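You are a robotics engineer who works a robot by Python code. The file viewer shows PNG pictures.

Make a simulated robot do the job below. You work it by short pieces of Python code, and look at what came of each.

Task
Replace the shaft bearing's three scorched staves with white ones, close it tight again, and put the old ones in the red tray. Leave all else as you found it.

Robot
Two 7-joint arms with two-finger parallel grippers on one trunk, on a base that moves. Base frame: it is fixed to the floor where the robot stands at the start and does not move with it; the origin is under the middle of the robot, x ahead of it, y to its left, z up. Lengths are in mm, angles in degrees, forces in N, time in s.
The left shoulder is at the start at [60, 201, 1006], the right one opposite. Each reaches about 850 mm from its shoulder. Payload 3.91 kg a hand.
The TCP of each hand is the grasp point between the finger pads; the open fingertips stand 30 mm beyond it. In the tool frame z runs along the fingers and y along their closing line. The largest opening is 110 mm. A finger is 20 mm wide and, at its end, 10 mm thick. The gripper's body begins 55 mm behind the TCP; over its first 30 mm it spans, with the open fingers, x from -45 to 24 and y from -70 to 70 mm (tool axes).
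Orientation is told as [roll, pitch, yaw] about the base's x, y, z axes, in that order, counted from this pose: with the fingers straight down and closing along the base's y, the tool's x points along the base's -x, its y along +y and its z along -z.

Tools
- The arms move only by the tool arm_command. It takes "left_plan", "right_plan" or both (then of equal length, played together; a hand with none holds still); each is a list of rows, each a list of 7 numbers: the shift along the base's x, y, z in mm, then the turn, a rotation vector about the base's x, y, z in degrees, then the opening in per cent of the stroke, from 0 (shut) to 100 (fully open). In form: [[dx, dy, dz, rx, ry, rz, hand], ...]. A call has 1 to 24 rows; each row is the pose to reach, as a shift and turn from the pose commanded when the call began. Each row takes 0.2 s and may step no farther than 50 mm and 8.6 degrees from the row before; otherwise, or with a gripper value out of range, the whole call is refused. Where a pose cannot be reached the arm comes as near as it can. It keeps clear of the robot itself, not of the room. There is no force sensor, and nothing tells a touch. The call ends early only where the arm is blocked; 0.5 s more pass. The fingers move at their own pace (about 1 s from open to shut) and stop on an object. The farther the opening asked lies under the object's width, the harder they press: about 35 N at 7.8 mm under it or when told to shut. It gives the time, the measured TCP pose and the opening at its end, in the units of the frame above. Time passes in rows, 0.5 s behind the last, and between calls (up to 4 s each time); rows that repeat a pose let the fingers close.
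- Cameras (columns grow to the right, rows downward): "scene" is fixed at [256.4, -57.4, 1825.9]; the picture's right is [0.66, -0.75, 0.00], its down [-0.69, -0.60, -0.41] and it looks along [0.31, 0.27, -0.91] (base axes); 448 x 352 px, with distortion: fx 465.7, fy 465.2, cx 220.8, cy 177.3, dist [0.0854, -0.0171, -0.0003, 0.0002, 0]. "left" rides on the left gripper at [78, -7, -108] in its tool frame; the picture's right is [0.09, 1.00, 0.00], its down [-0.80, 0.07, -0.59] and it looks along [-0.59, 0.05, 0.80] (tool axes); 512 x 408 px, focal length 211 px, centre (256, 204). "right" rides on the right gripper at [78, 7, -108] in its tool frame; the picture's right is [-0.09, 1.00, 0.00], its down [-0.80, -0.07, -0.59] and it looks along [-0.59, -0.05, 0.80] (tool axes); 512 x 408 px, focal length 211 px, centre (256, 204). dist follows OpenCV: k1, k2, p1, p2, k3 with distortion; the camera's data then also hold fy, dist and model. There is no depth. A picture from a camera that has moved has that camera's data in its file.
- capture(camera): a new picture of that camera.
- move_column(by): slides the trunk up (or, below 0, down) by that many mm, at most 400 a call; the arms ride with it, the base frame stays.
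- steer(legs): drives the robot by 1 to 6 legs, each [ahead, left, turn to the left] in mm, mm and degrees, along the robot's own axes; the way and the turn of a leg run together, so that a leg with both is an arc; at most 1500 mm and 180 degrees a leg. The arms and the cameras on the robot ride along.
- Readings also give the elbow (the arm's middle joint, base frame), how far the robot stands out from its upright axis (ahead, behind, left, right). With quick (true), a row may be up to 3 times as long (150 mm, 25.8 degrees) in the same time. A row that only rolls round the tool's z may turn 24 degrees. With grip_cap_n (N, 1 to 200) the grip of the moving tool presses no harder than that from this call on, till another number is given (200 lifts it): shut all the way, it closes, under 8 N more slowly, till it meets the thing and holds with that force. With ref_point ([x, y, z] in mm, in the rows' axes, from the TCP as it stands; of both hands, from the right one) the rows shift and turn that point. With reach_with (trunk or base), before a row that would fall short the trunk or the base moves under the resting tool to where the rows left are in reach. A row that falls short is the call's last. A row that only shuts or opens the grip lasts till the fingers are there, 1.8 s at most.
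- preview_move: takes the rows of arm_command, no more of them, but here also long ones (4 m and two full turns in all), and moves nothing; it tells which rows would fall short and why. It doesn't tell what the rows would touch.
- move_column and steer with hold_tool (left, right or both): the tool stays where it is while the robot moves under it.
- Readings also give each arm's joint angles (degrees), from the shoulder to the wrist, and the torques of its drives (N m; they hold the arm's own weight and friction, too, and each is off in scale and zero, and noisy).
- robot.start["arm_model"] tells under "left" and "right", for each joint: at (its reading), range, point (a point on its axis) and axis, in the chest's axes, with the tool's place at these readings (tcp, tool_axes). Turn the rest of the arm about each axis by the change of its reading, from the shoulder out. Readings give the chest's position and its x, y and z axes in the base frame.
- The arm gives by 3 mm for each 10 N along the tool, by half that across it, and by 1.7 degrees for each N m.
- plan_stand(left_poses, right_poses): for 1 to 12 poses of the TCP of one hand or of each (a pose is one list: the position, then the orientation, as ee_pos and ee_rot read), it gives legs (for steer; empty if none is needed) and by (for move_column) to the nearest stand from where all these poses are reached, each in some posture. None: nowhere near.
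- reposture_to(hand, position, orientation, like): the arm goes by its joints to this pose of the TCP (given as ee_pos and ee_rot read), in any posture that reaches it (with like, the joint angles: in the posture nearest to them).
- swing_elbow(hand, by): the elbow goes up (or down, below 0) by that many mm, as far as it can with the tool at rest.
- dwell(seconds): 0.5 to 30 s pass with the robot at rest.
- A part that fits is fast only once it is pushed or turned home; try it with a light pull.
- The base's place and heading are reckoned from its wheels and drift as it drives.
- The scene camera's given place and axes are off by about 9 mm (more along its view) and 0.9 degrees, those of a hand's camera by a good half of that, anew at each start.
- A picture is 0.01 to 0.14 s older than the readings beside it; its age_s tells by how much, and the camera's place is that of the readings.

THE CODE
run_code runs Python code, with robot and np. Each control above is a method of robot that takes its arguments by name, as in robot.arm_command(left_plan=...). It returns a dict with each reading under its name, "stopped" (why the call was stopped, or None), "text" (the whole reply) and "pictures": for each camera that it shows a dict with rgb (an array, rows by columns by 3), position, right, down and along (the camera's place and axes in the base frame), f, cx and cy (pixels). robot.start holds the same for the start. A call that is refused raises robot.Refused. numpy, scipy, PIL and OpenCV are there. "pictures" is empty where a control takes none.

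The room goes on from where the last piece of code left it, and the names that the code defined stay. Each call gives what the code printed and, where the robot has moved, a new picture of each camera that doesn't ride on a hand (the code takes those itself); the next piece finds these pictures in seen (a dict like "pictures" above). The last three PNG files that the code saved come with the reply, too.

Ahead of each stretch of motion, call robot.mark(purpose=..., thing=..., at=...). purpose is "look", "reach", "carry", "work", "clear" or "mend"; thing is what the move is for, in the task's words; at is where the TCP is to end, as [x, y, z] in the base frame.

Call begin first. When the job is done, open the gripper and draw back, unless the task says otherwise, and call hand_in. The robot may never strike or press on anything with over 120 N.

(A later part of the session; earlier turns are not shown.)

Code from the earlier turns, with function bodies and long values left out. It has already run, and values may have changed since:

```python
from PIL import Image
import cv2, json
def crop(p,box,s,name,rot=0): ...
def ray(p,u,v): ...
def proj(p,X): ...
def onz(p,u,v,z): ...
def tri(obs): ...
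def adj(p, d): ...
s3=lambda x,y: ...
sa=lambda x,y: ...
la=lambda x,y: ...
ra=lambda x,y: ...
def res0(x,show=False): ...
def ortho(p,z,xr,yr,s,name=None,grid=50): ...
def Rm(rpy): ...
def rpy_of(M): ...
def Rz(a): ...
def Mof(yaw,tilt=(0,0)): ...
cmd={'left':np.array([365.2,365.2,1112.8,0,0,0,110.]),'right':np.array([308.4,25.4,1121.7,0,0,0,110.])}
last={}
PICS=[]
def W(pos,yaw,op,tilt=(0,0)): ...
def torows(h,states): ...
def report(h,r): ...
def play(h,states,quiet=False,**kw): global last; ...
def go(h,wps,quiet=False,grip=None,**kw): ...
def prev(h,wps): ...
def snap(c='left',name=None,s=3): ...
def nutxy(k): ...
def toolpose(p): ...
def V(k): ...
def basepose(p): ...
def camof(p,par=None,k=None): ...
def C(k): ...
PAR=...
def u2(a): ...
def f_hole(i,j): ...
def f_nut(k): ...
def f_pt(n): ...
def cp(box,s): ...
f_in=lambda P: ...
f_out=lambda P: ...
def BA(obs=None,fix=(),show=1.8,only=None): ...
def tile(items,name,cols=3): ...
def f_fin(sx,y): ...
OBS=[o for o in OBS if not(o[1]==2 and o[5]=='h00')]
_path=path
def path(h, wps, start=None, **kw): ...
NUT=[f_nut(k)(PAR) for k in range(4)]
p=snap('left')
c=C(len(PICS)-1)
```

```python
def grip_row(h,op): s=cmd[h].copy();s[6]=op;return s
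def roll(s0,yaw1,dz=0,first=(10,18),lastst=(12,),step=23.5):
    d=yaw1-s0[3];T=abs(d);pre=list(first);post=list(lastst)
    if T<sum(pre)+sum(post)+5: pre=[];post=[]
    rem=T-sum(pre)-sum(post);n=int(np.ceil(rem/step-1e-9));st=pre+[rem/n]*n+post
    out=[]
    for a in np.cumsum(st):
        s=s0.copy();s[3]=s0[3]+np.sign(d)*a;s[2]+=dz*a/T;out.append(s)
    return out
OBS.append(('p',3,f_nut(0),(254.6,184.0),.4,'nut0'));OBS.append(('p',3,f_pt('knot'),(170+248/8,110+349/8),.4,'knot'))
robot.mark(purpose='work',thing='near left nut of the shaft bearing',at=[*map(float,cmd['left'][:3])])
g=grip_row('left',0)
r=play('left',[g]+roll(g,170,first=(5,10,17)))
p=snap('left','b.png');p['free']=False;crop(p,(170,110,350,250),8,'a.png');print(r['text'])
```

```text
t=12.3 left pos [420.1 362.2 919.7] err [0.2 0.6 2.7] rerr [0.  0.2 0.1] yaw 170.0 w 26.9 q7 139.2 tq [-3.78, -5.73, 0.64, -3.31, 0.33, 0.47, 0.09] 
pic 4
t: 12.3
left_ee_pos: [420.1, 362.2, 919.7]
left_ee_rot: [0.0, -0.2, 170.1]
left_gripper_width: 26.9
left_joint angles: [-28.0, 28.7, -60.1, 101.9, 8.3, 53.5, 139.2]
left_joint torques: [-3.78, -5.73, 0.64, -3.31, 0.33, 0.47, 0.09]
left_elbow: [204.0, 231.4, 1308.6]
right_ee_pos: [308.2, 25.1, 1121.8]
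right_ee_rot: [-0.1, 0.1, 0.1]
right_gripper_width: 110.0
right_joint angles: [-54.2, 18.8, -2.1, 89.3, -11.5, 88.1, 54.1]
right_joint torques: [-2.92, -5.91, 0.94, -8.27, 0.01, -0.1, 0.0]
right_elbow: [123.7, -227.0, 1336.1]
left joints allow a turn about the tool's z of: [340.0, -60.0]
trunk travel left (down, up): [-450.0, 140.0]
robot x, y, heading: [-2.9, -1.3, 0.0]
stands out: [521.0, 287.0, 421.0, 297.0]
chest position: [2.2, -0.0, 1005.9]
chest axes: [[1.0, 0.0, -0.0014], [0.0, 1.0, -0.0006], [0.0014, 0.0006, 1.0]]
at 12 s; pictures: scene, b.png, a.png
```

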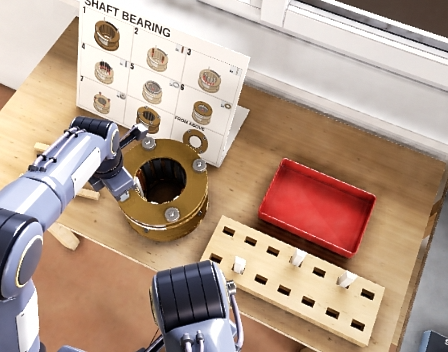

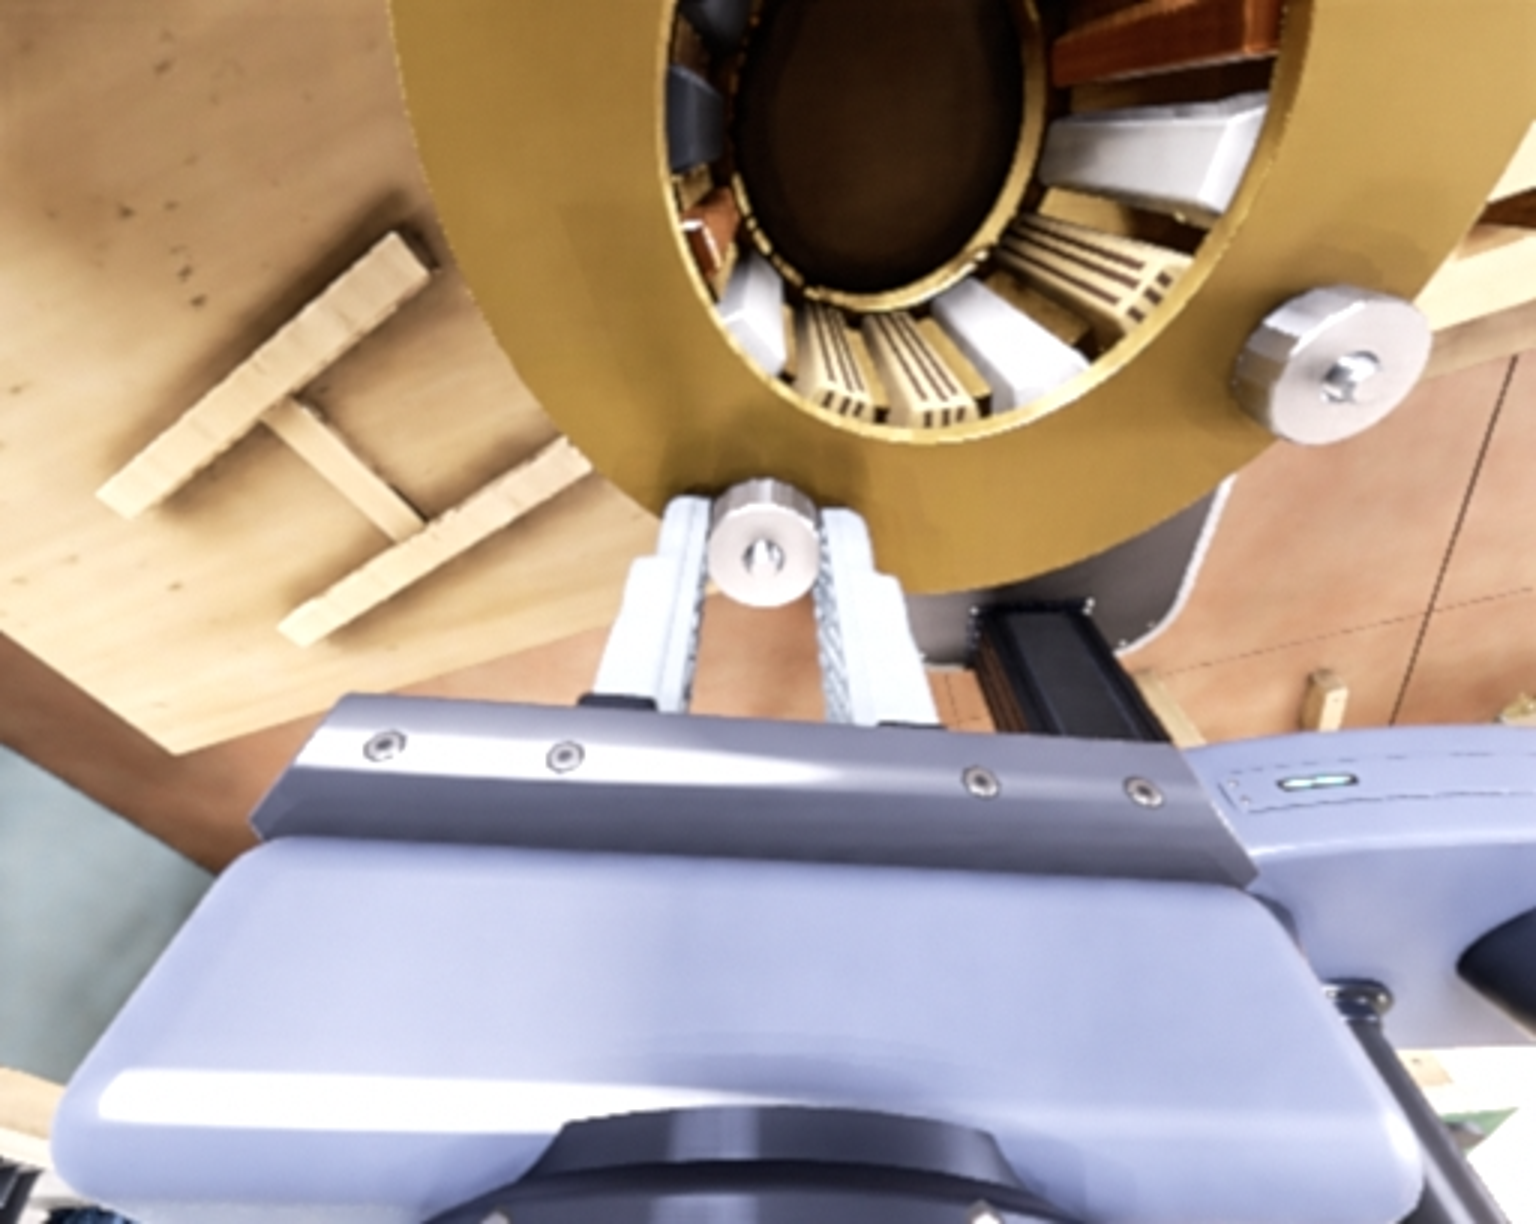

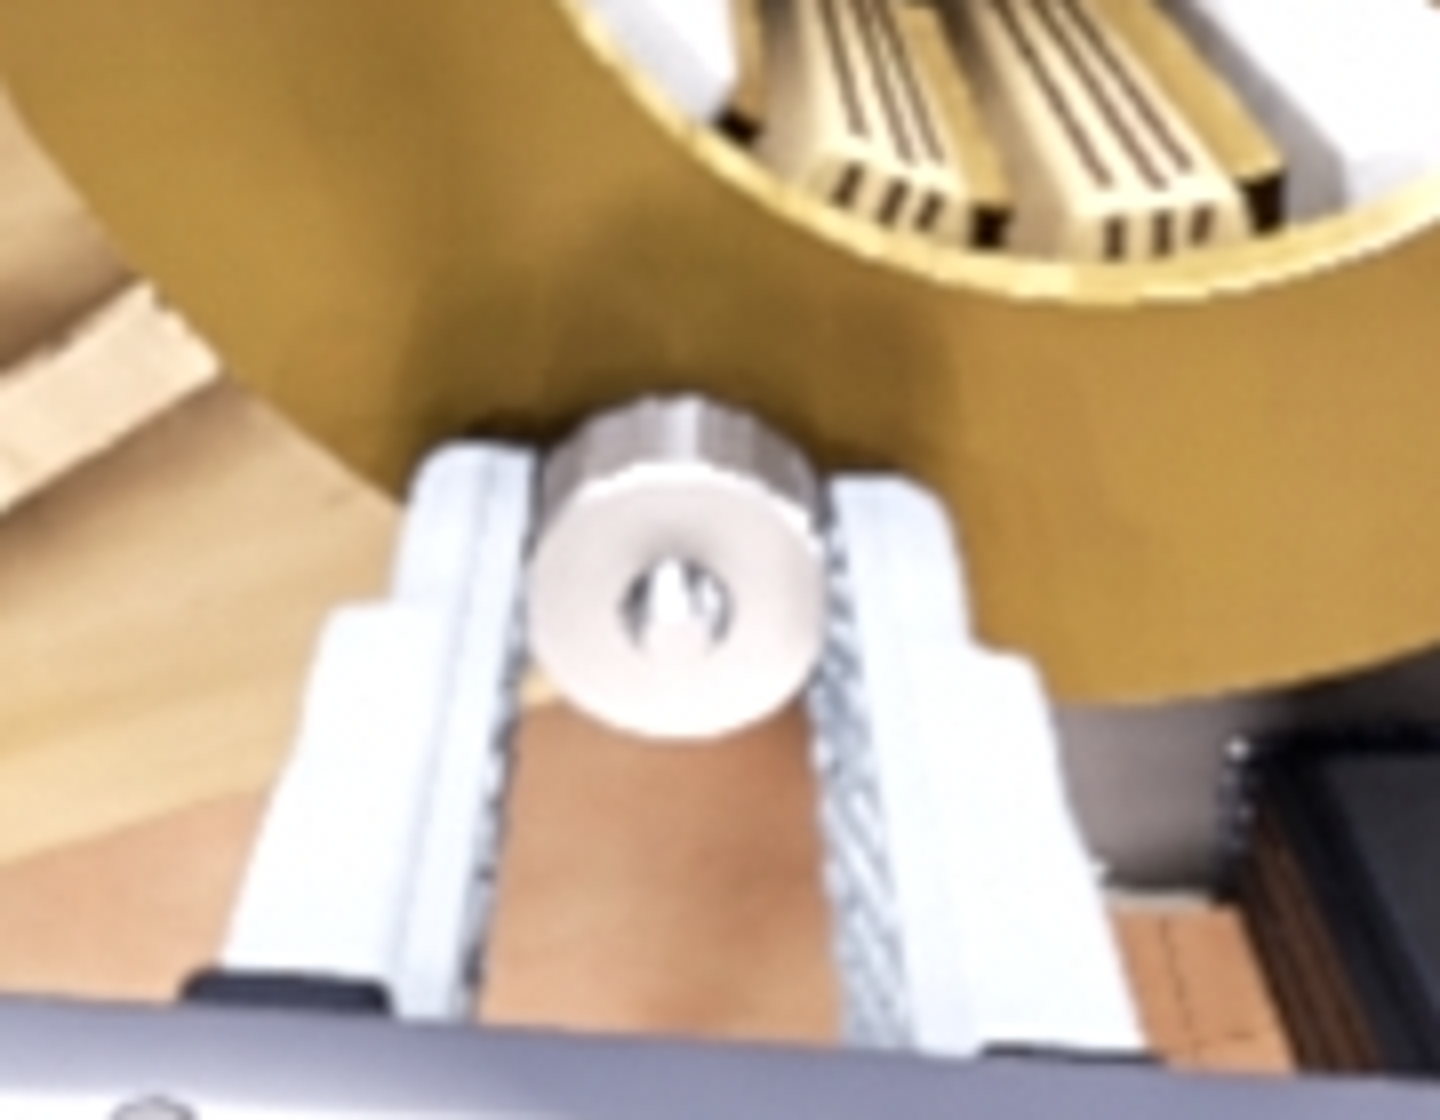

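```python
s=cmd['left'].copy();s[2]+=7
r=play('left',[s])
p=snap('left');p['free']=False;tile([(PICS[-2],(210,130,300,220),8),(p,(210,130,300,220),8)],'a.png',2)
```

```text
t=12.9 left pos [420.1 362.2 919.7] err [ 0.2  0.6 -4.3] rerr [0.1 0.1 0.3] yaw 170.0 w 26.9 q7 139.6 tq [-6.73, -9.8, 0.54, -6.09, 0.42, 1.23, -0.01] 
pic 5
at 13 s; pictures: scene, a.png
```

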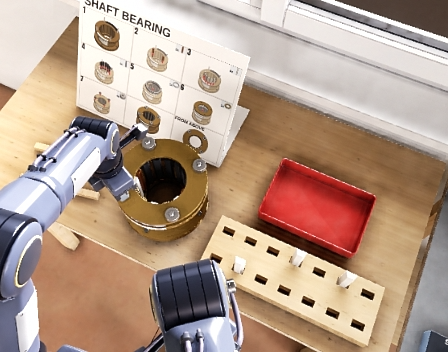

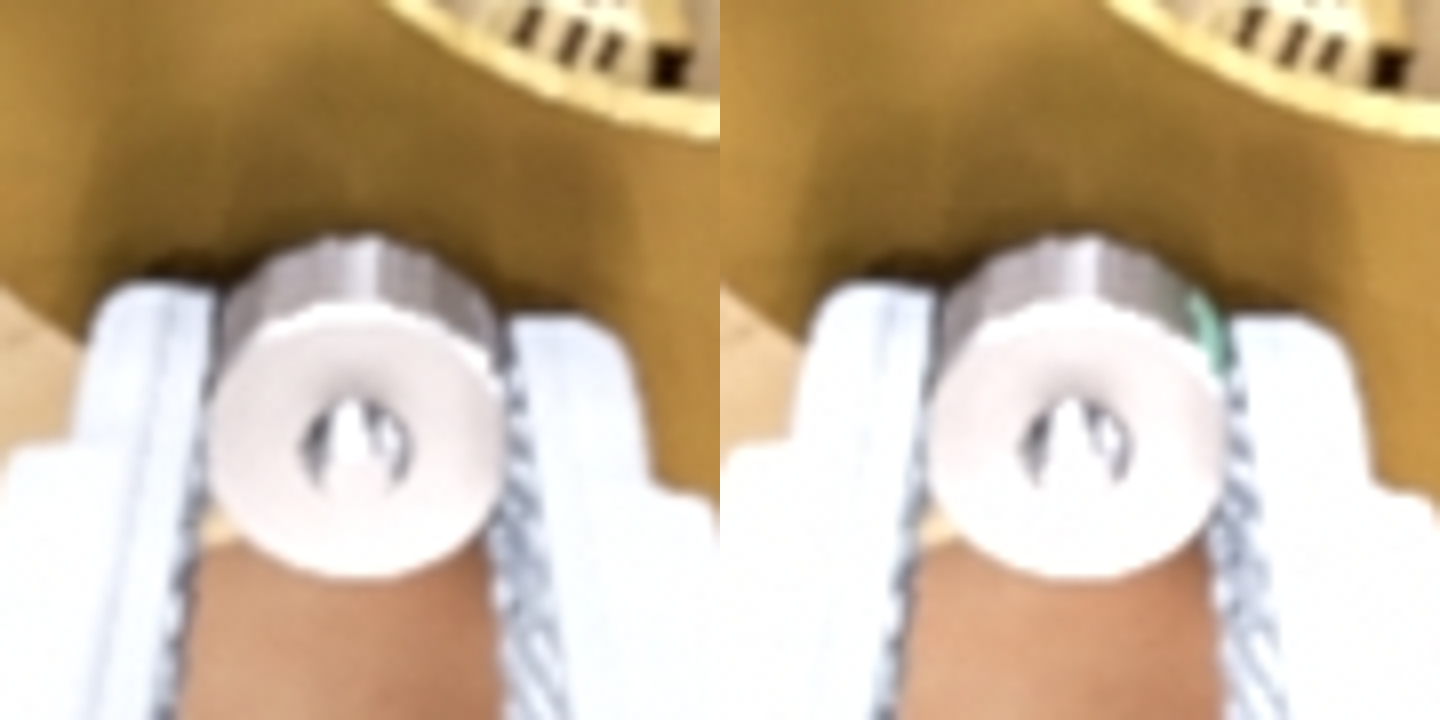

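```python
g=cmd['left'].copy();g[2]-=1.5
rows=roll(g,218,first=(),lastst=(10,));rows[0][3]=170+8
rows=[rows[0]]+roll(rows[0],218,first=(),lastst=(10,))
r=play('left',rows)
p=snap('left','b.png');p['free']=False;tile([(PICS[-2],(210,130,300,220),8),(p,(210,130,300,220),8)],'a.png',2);print(r['text'])
```

```text
t=14.2 left pos [420.1 361.9 919.9] err [ 0.2  0.3 -2.6] rerr [-0.1 -0.1  0.1] yaw 218.0 w 26.9 q7 168.9 tq [-6.27, -9.63, -3.52, -5.01, -0.22, 0.72, -0.01] 
pic 6
t: 14.2
left_ee_pos: [420.1, 361.9, 919.9]
left_ee_rot: [0.1, 0.0, -141.9]
left_gripper_width: 26.9
left_joint angles: [-36.9, 42.3, -80.6, 102.2, 30.3, 58.7, 168.9]
left_joint torques: [-6.27, -9.63, -3.52, -5.01, -0.22, 0.72, -0.01]
left_elbow: [240.7, 159.8, 1288.0]
right_ee_pos: [308.7, 24.9, 1120.7]
right_ee_rot: [-0.1, 0.1, 0.1]
right_gripper_width: 110.0
right_joint angles: [-54.3, 18.7, -2.1, 89.4, -11.5, 88.1, 54.3]
right_joint torques: [-3.09, -5.56, 1.02, -8.09, 0.01, -0.13, -0.02]
right_elbow: [123.6, -229.2, 1341.3]
left joints allow a turn about the tool's z of: [360.0, -10.0]
trunk travel left (down, up): [-450.0, 140.0]
robot x, y, heading: [-2.9, -1.3, 0.0]
stands out: [501.0, 287.0, 440.0, 297.0]
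chest position: [1.3, 0.9, 1007.4]
chest axes: [[1.0, 0.0, -0.0023], [0.0, 1.0, -0.0011], [0.0023, 0.0011, 1.0]]
at 14 s; pictures: scene, b.png, a.png
```

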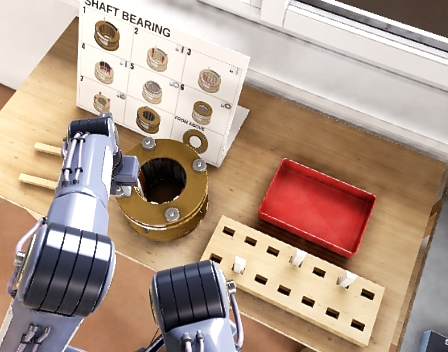

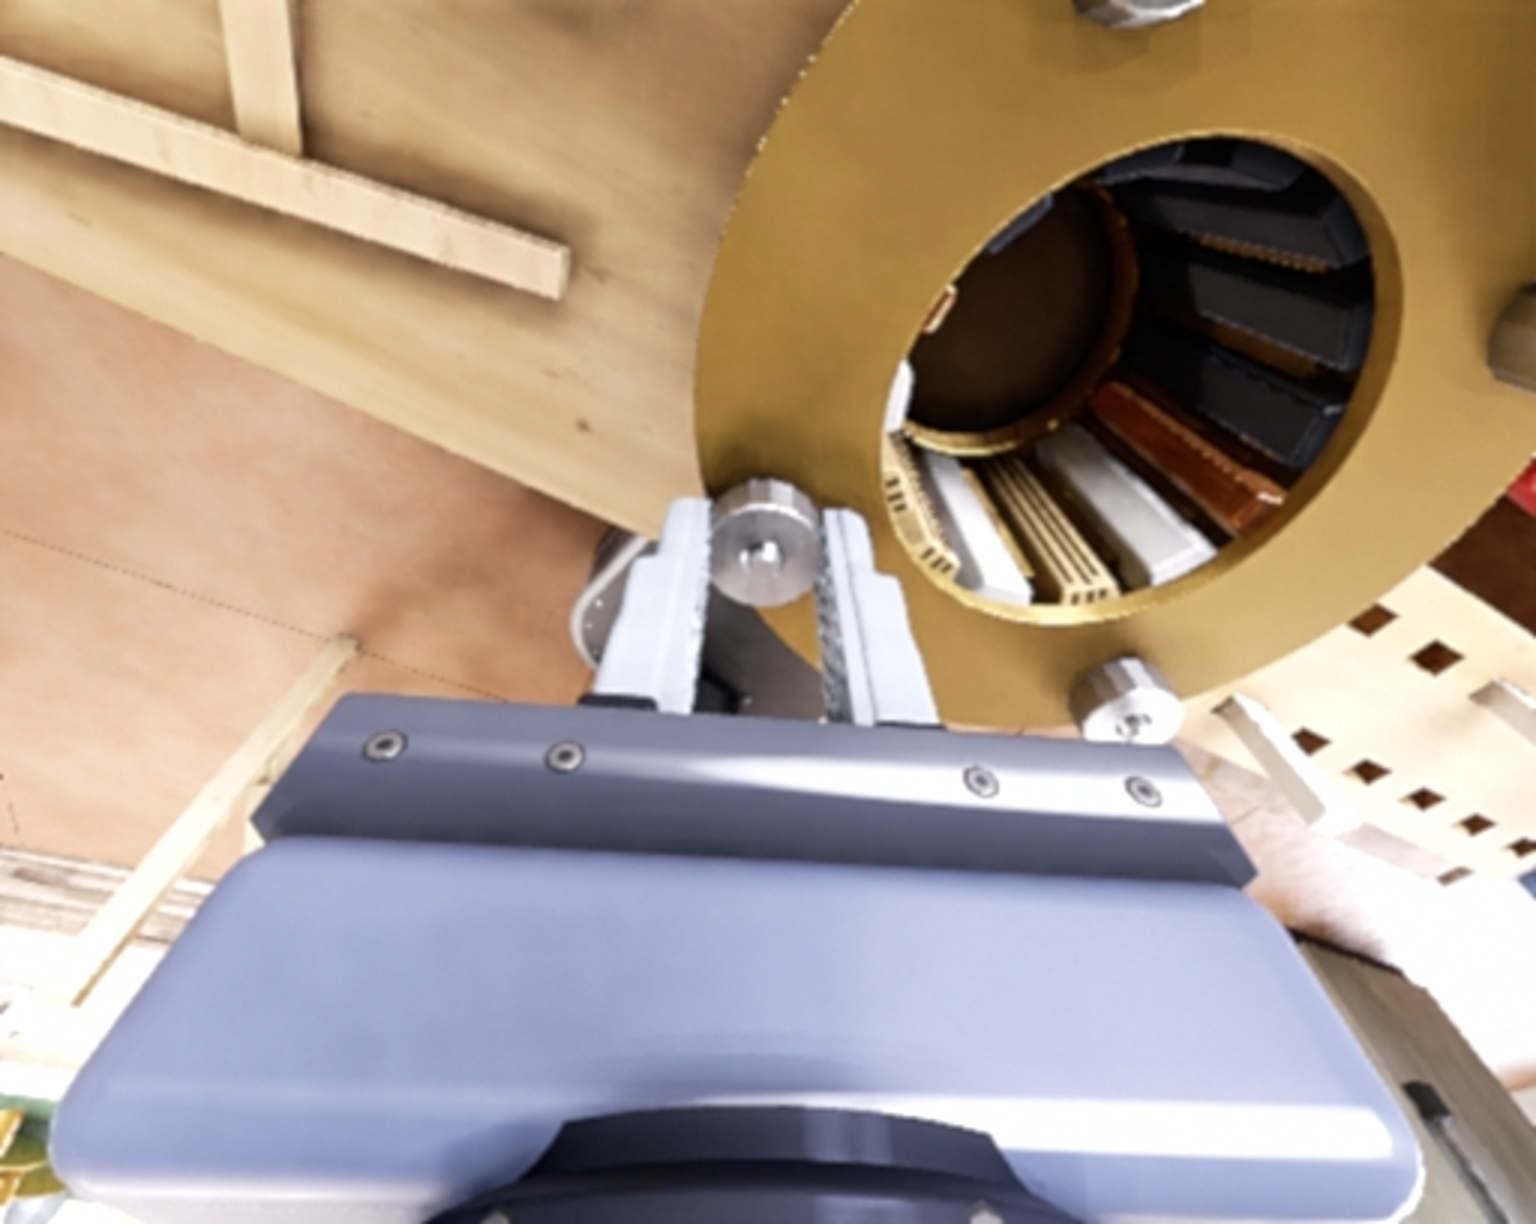

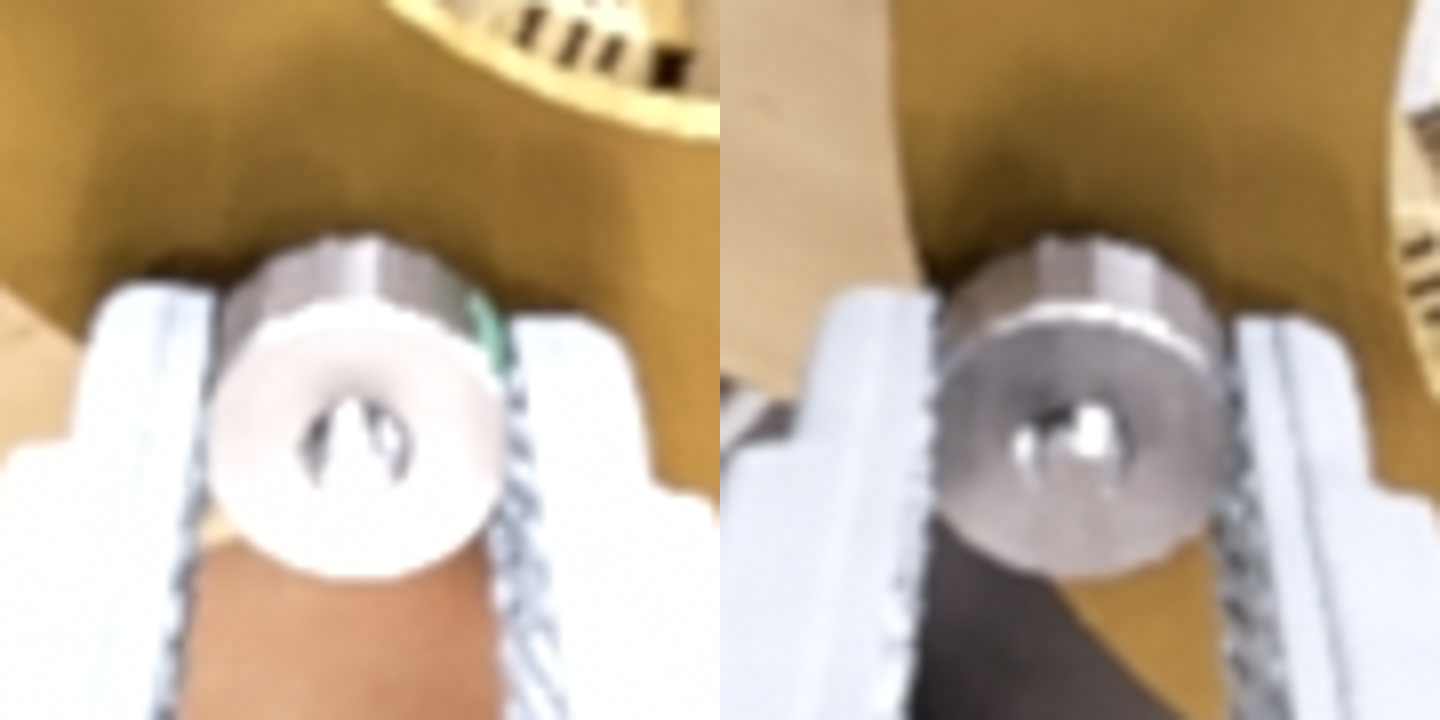

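```python
o=grip_row('left',46)
back=roll(o,-150,dz=919-o[2],first=(14,),lastst=(12,))
try:
    r=play('left',[o]+back)
except robot.Refused as e:
    print('refused',e)
    r=play('left',[o]+back,quick=True)
print(r['text'])
p=snap('left');crop(p,(210,130,300,220),8,'a.png')
```

```text
t=18.5 left pos [418.9 361.6 920.4] err [-1.   0.   1.4] rerr [0.1 0.2 0.1] yaw -150.0 w 45.9 q7 -155.6 tq [-4.36, -11.35, 2.55, -4.6, -0.11, -0.09, 0.05] 
t: 18.5
left_ee_pos: [418.9, 361.6, 920.4]
left_ee_rot: [-0.2, -0.1, -149.9]
left_gripper_width: 45.9
left_joint angles: [13.3, 17.8, -4.2, 101.9, -21.9, 56.3, -155.6]
left_joint torques: [-4.36, -11.35, 2.55, -4.6, -0.11, -0.09, 0.05]
left_elbow: [160.9, 333.7, 1300.5]
right_ee_pos: [308.6, 24.6, 1120.5]
right_ee_rot: [-0.1, 0.1, 0.1]
right_gripper_width: 110.0
right_joint angles: [-54.2, 18.8, -2.1, 89.2, -11.5, 88.2, 54.1]
right_joint torques: [-3.25, -5.58, 1.21, -8.62, -0.02, -0.03, 0.01]
right_elbow: [121.9, -229.3, 1336.8]
left joints allow a turn about the tool's z of: [20.0, -360.0]
trunk travel left (down, up): [-450.0, 140.0]
robot x, y, heading: [-2.9, -1.3, 0.0]
stands out: [510.0, 287.0, 430.0, 297.0]
chest position: [1.5, 1.0, 1006.2]
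chest axes: [[1.0, 0.0, -0.0014], [0.0, 1.0, -0.0009], [0.0014, 0.0009, 1.0]]
pic 7
at 18 s; pictures: scene, a.png
```

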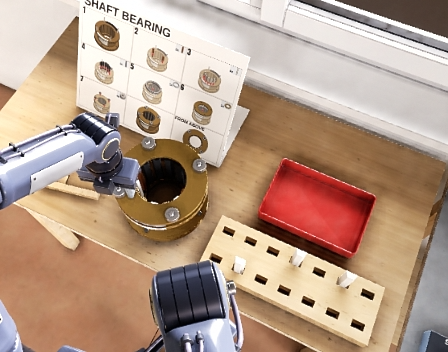

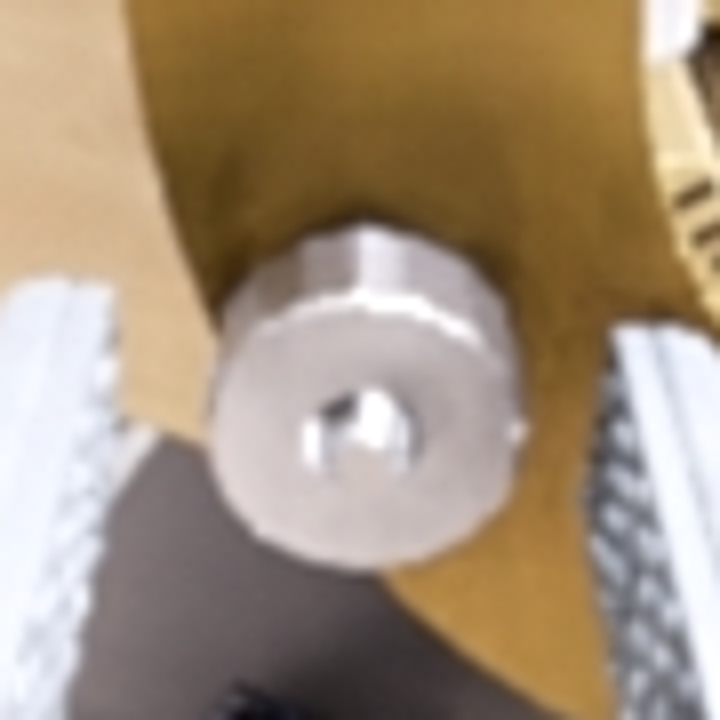

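```python
g=grip_row('left',0)
rows=roll(g,40,dz=6.5,first=(10,18))
r=play('left',[g]+rows)
p=snap('left','b.png');p['free']=False;crop(p,(210,130,300,220),8,'a.png')
```

```text
t=21.7 left pos [419.5 361.5 921.6] err [-0.4 -0.1 -3.9] rerr [ 0.1 -0.2  0.4] yaw 40.0 w 26.7 q7 22.6 tq [-6.06, -12.02, 1.4, -5.96, 0.28, 1.47, 0.05] 
pic 8
at 22 s; pictures: scene, b.png, a.png
```

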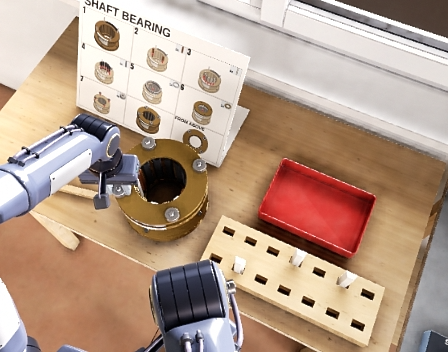

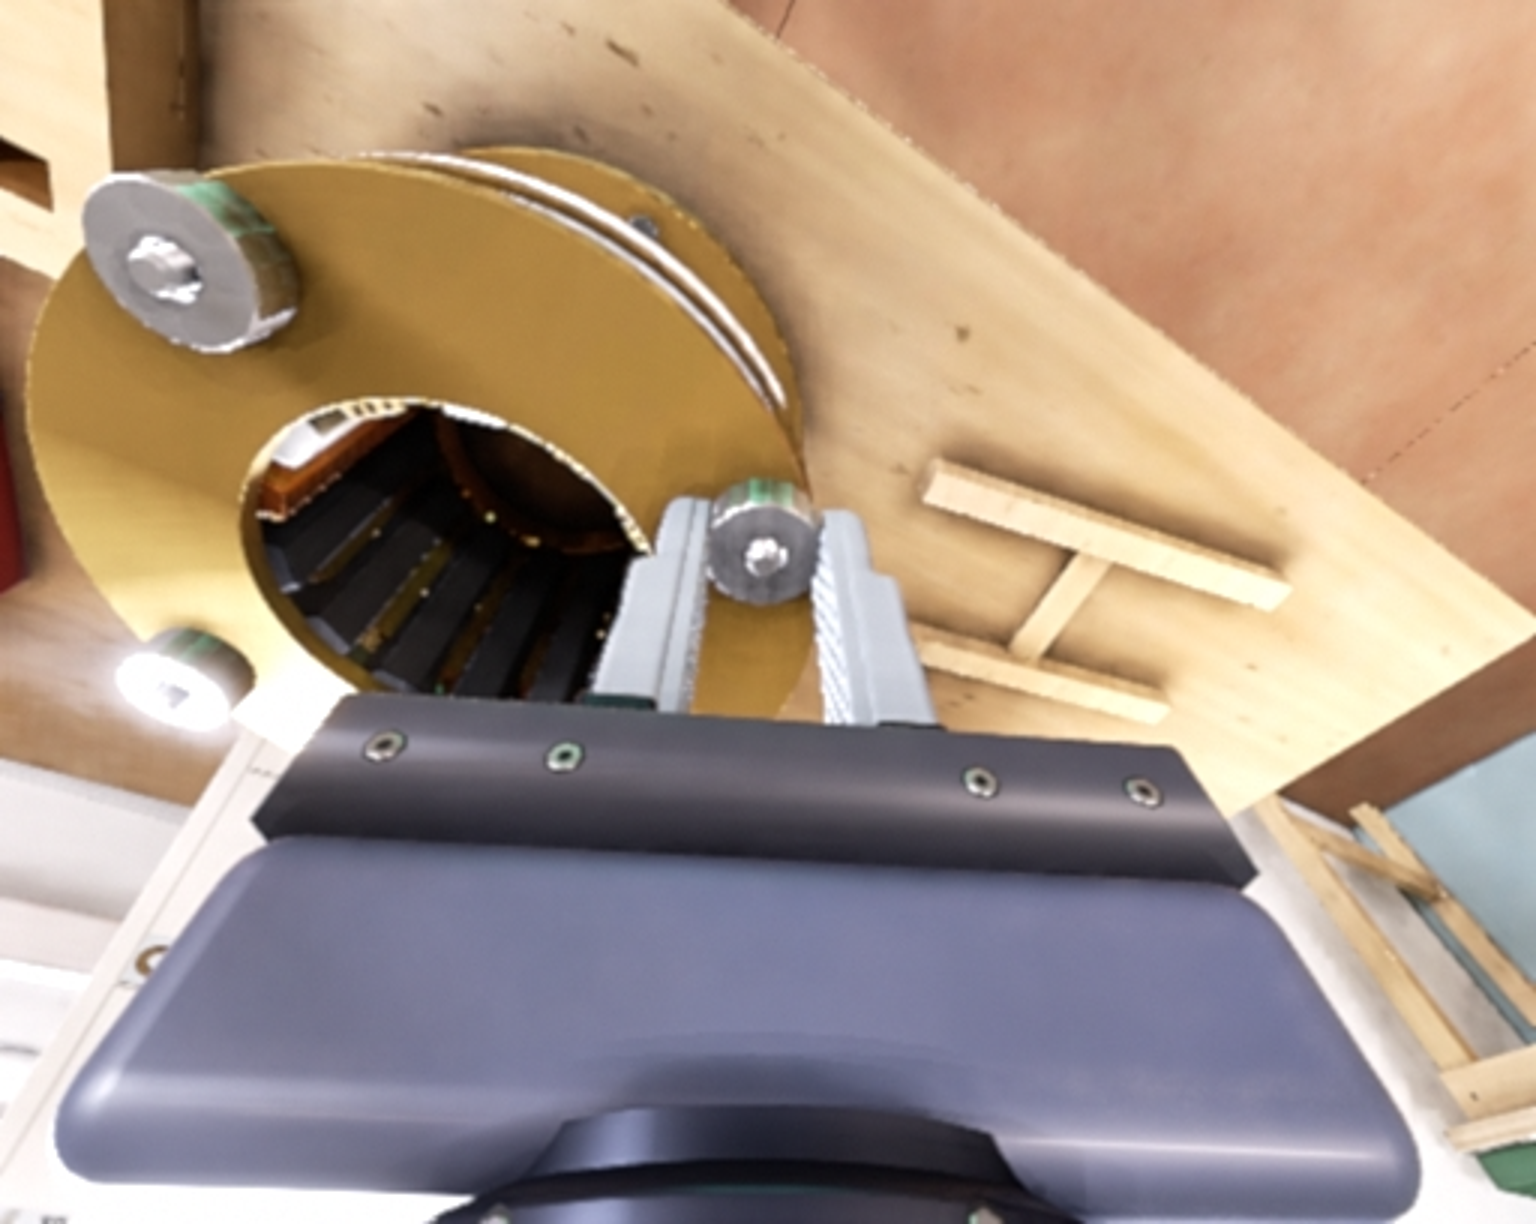

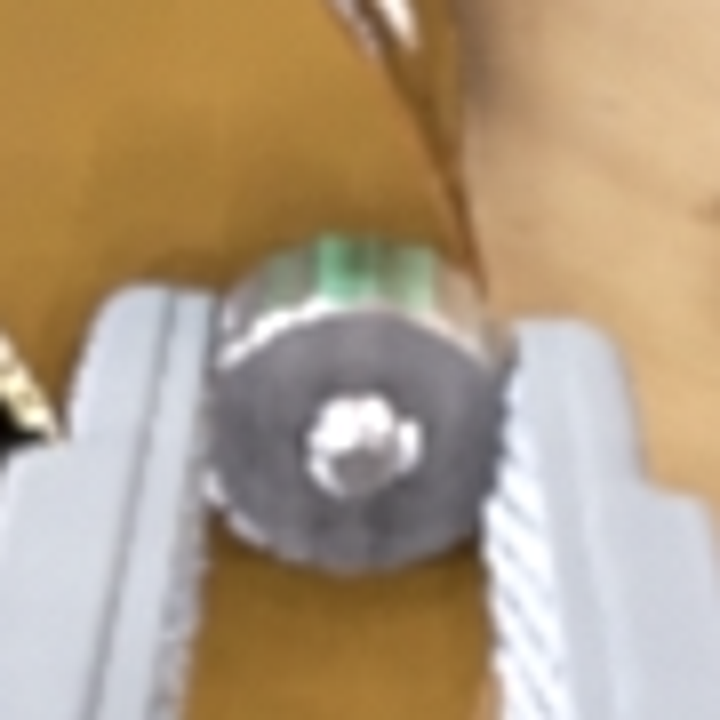

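```python
g=cmd['left'].copy()
r=play('left',roll(g,205,dz=0.5,first=(12,)))
p=snap('left');p['free']=False;crop(p,(210,130,300,220),8,'a.png')
```

```text
t=23.6 left pos [418.8 361.8 920.7] err [-1.1  0.2 -5.3] rerr [ 0.1 -0.   0.3] yaw 205.0 w 26.7 q7 159.6 tq [-7.73, -9.69, -3.04, -7.02, 0.26, 0.88, 0.05] 
pic 9
at 24 s; pictures: scene, a.png
```

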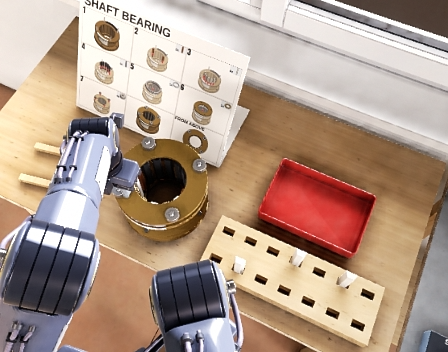

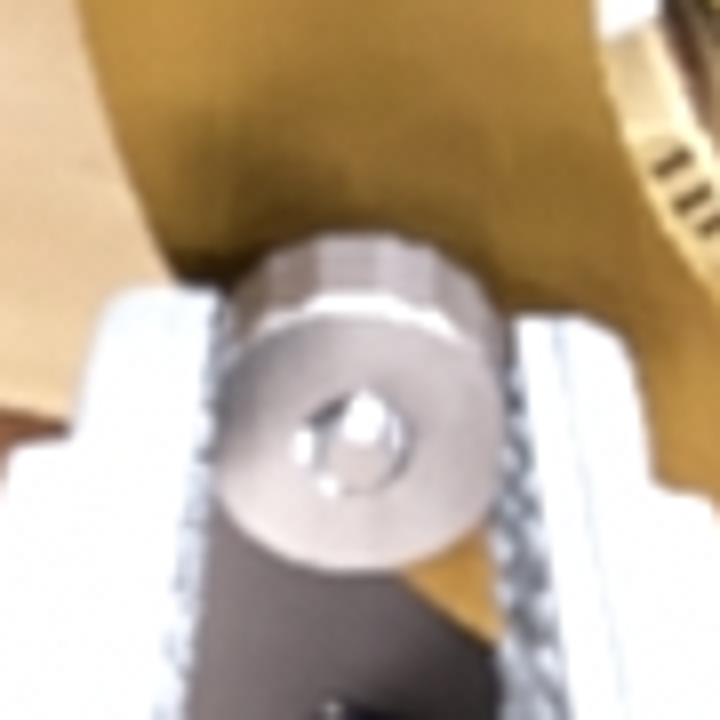

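```python
tile([(PICS[3],(200,110,350,220),9),(PICS[9],(200,110,350,220),9)],'a.png',1)
def match(pa,pb,box,rad=8):
    a=cv2.cvtColor(pa['rgb'],cv2.COLOR_RGB2GRAY).astype('f4');b=cv2.cvtColor(pb['rgb'],cv2.COLOR_RGB2GRAY).astype('f4')
    x0,y0,x1,y1=box;t=a[y0:y1,x0:x1];s=b[y0-rad:y1+rad,x0-rad:x1+rad]
    m=cv2.matchTemplate(s,t,cv2.TM_CCOEFF_NORMED);j,i=np.unravel_index(m.argmax(),m.shape)
    def sub(a,b,c):return .5*(a-c)/(a-2*b+c)
    if 0<i<2*rad and 0<j<2*rad: return round(float(i-rad+sub(*m[j,i-1:i+2])),2),round(float(j-rad+sub(*m[j-1:j+2,i])),2),round(float(m.max()),2)
    return None
for b in [(285,140,310,168),(305,162,332,185),(190,143,212,165),(380,190,430,222),(236,160,274,204),(175,70,200,110)]: print(b,match(PICS[3],PICS[9],b))
for k in range(3,10): print(k,toolpose(PICS[k])[0],PICS[k]['ee'])
```

```text
(285, 140, 310, 168) (-0.45, -0.86, 0.95)
(305, 162, 332, 185) (-0.4, -1.28, 0.85)
(190, 143, 212, 165) (1.2, 0.32, 0.93)
(380, 190, 430, 222) (-1.05, -2.78, 0.99)
(236, 160, 274, 204) (0.65, 0.57, 0.8)
(175, 70, 200, 110) (0.86, 1.69, 0.97)
3 [418.2 361.1 917.7] [419.  360.4 918.9]
4 [419.2 361.6 921.4] [420.1 362.2 919.7]
5 [419.2 361.5 921.4] [420.1 362.2 919.7]
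6 [419.5 360.9 920.2] [420.1 361.9 919.9]
7 [419.3 361.6 919.9] [418.9 361.6 920.4]
8 [421.9 363.5 921. ] [419.5 361.5 921.6]
9 [419.2 360.8 922.3] [418.8 361.8 920.7]
at 24 s; pictures: a.png
```

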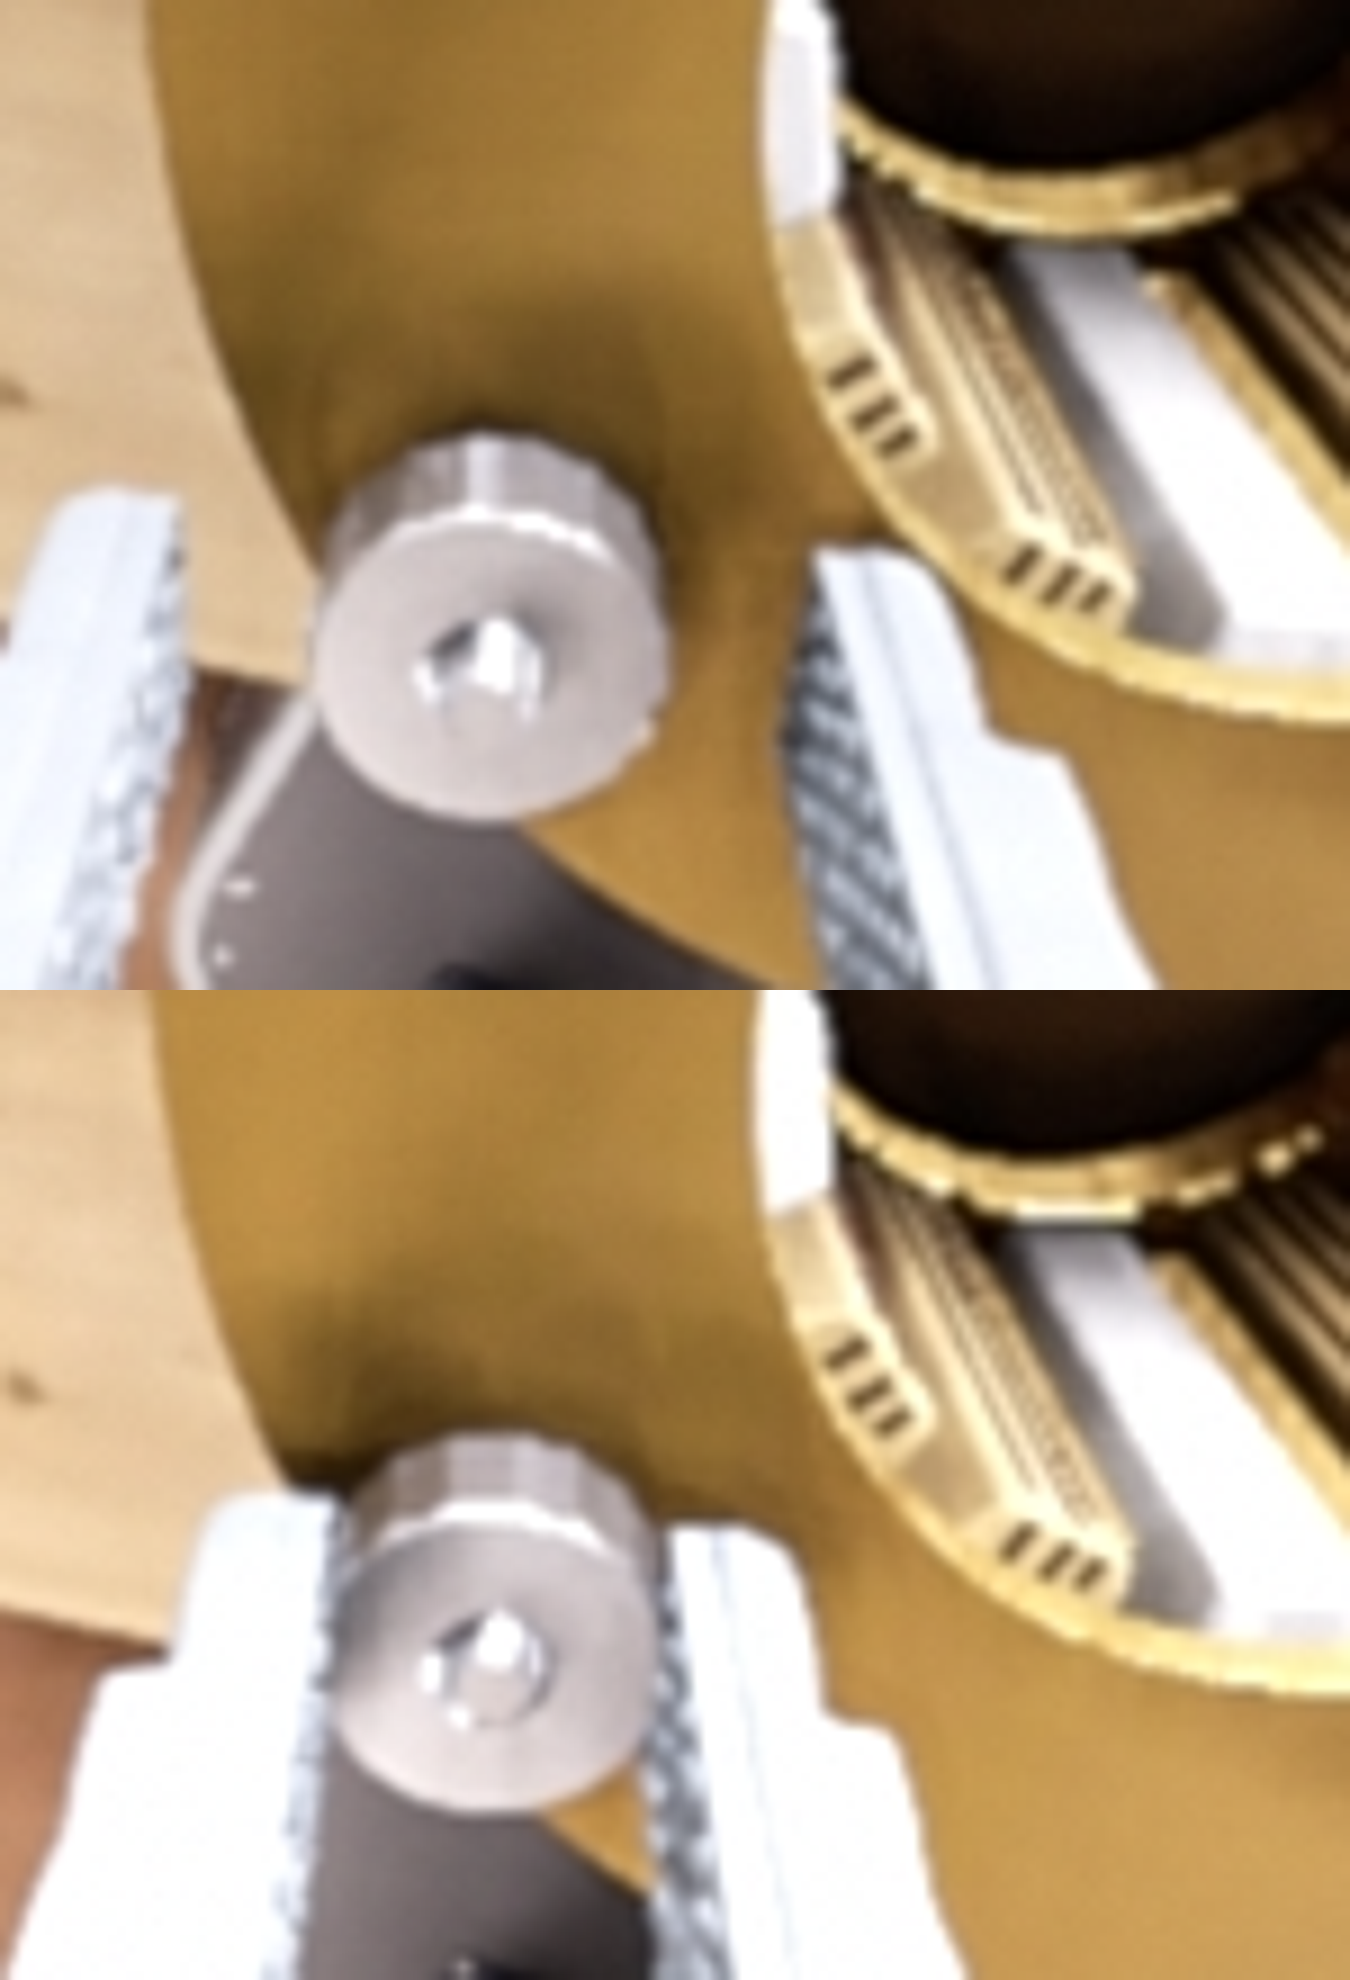

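```python
def rewind(zg,y0=-150,op=46,xy=None,quiet=True):
    o=grip_row('left',op)
    back=roll(o,y0,dz=zg-o[2],first=(14,),lastst=(12,))
    if xy is not None:
        for i,b in enumerate(back): b[:2]=o[:2]+(np.array(xy)-o[:2])*(i+1)/len(back)
    g=back[-1].copy();g[6]=0
    return play('left',[o]+back+[g],quiet)
r=rewind(920.5,quiet=False)
r=play('left',roll(cmd['left'].copy(),45,dz=6.5,first=(10,18)))
p=snap('left');p['free']=False;crop(p,(210,130,300,220),8,'a.png')
```

```text
t=28.9 left pos [418.  360.6 921.6] err [-1.9 -1.   1.1] rerr [0.  0.1 0.2] yaw -150.0 w 26.7 q7 -155.4 tq [-4.65, -10.84, 3.39, -5.05, 0.24, -0.31, 0.02] 
t=31.4 left pos [421.1 363.  922.2] err [ 1.2  1.4 -4.8] rerr [ 0.2 -0.4  0.3] yaw 45.0 w 26.7 q7 27.9 tq [-6.7, -12.35, 2.15, -5.56, 0.53, 2.03, 0.07] 
pic 10
at 31 s; pictures: scene, a.png
```

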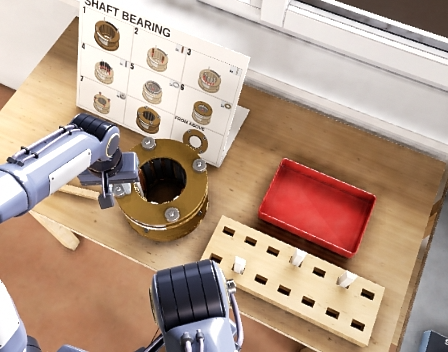

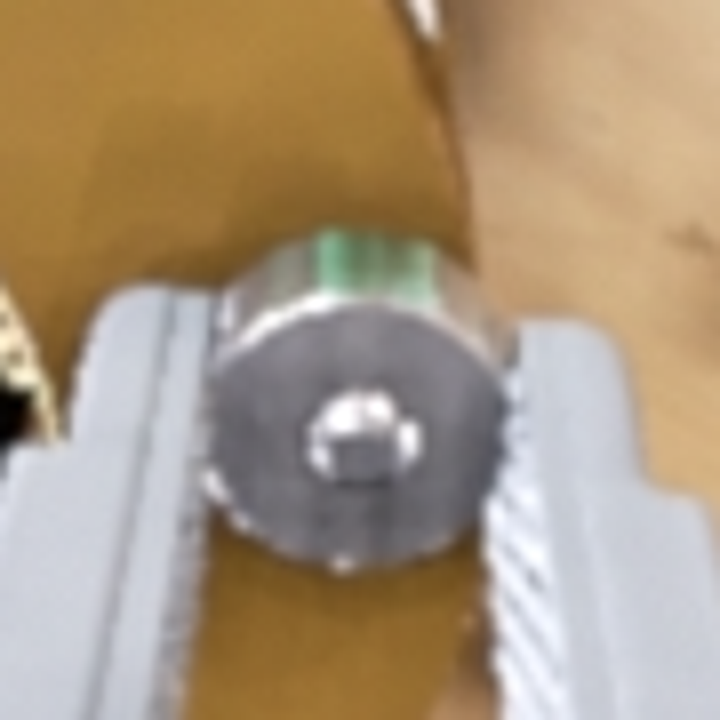

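```python
r=play('left',roll(cmd['left'].copy(),208,dz=0.5,first=(12,)))
p=snap('left');p['free']=False;crop(p,(210,130,300,220),8,'a.png')
```

```text
t=33.3 left pos [420.5 360.9 922.7] err [ 0.6 -0.7 -4.8] rerr [0.  0.  0.5] yaw 208.0 w 26.7 q7 161.8 tq [-7.19, -9.95, -4.49, -6.72, -0.29, 0.85, 0.04] 
pic 11
at 33 s; pictures: scene, a.png
```

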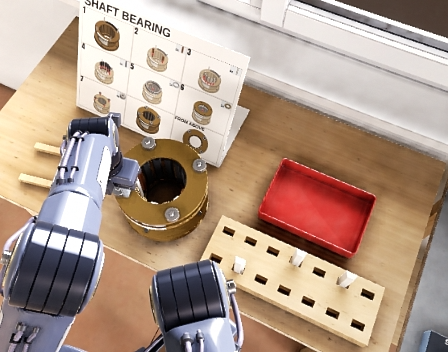

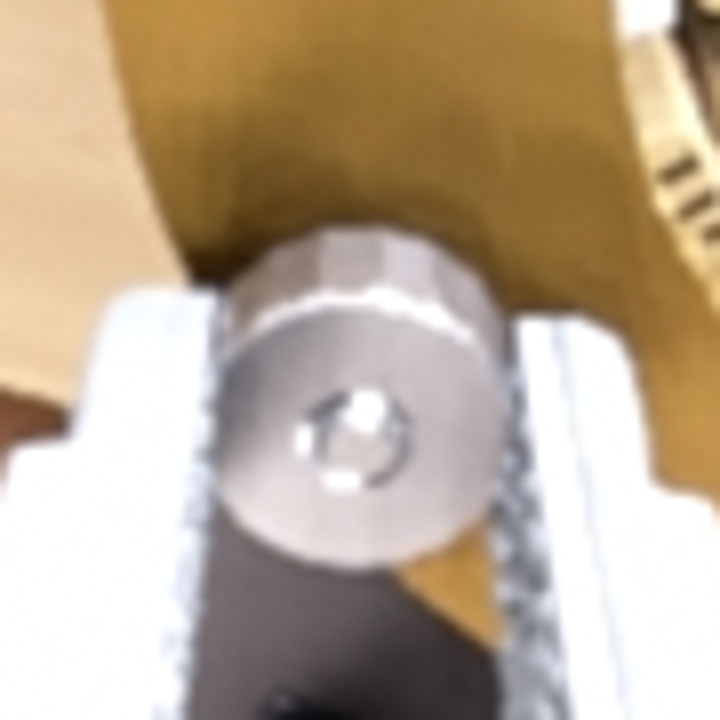

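```python
TURN={0:1086}
def zread(): return last['left_ee_pos'][2]
def stroke(k,y0=-150,y1=190,pull=6.5,xy=None):
    rewind(zread()-1.2,y0,xy=xy)
    r=play('left',roll(cmd['left'].copy(),y1,dz=pull,first=(10,18)))
    TURN[k]+=y1-y0
    p=snap('left');p['free']=False
    return zread()-cmd['left'][2]
ims=[]
for i in range(2):
    e=stroke(0,xy=(420.2,361.8));print('turned',TURN[0],'lag',round(e,1));ims.append((PICS[-1],(210,130,300,220),7))
    if e>-2.3:break
tile(ims,'a.png',2)
```

```text
t=42.3 left pos [419.6 361.  923.7] err [-0.6 -0.8 -4.3] rerr [-0.   0.2  0.1] yaw 190.0 w 26.7 q7 148.5 tq [-7.82, -9.95, -2.56, -8.3, 0.41, 0.1, 0.02] 
pic 12
turned 1426 lag -4.3
t=51.0 left pos [420.3 361.6 930.8] err [ 0.1 -0.2  1.8] rerr [-0.2  0.2  0.2] yaw 190.0 w 29.0 q7 150.0 tq [-5.36, -7.02, -1.4, -5.64, 0.17, -0.12, 0.02] 
pic 13
turned 1766 lag 1.8
at 51 s; pictures: scene, a.png
```

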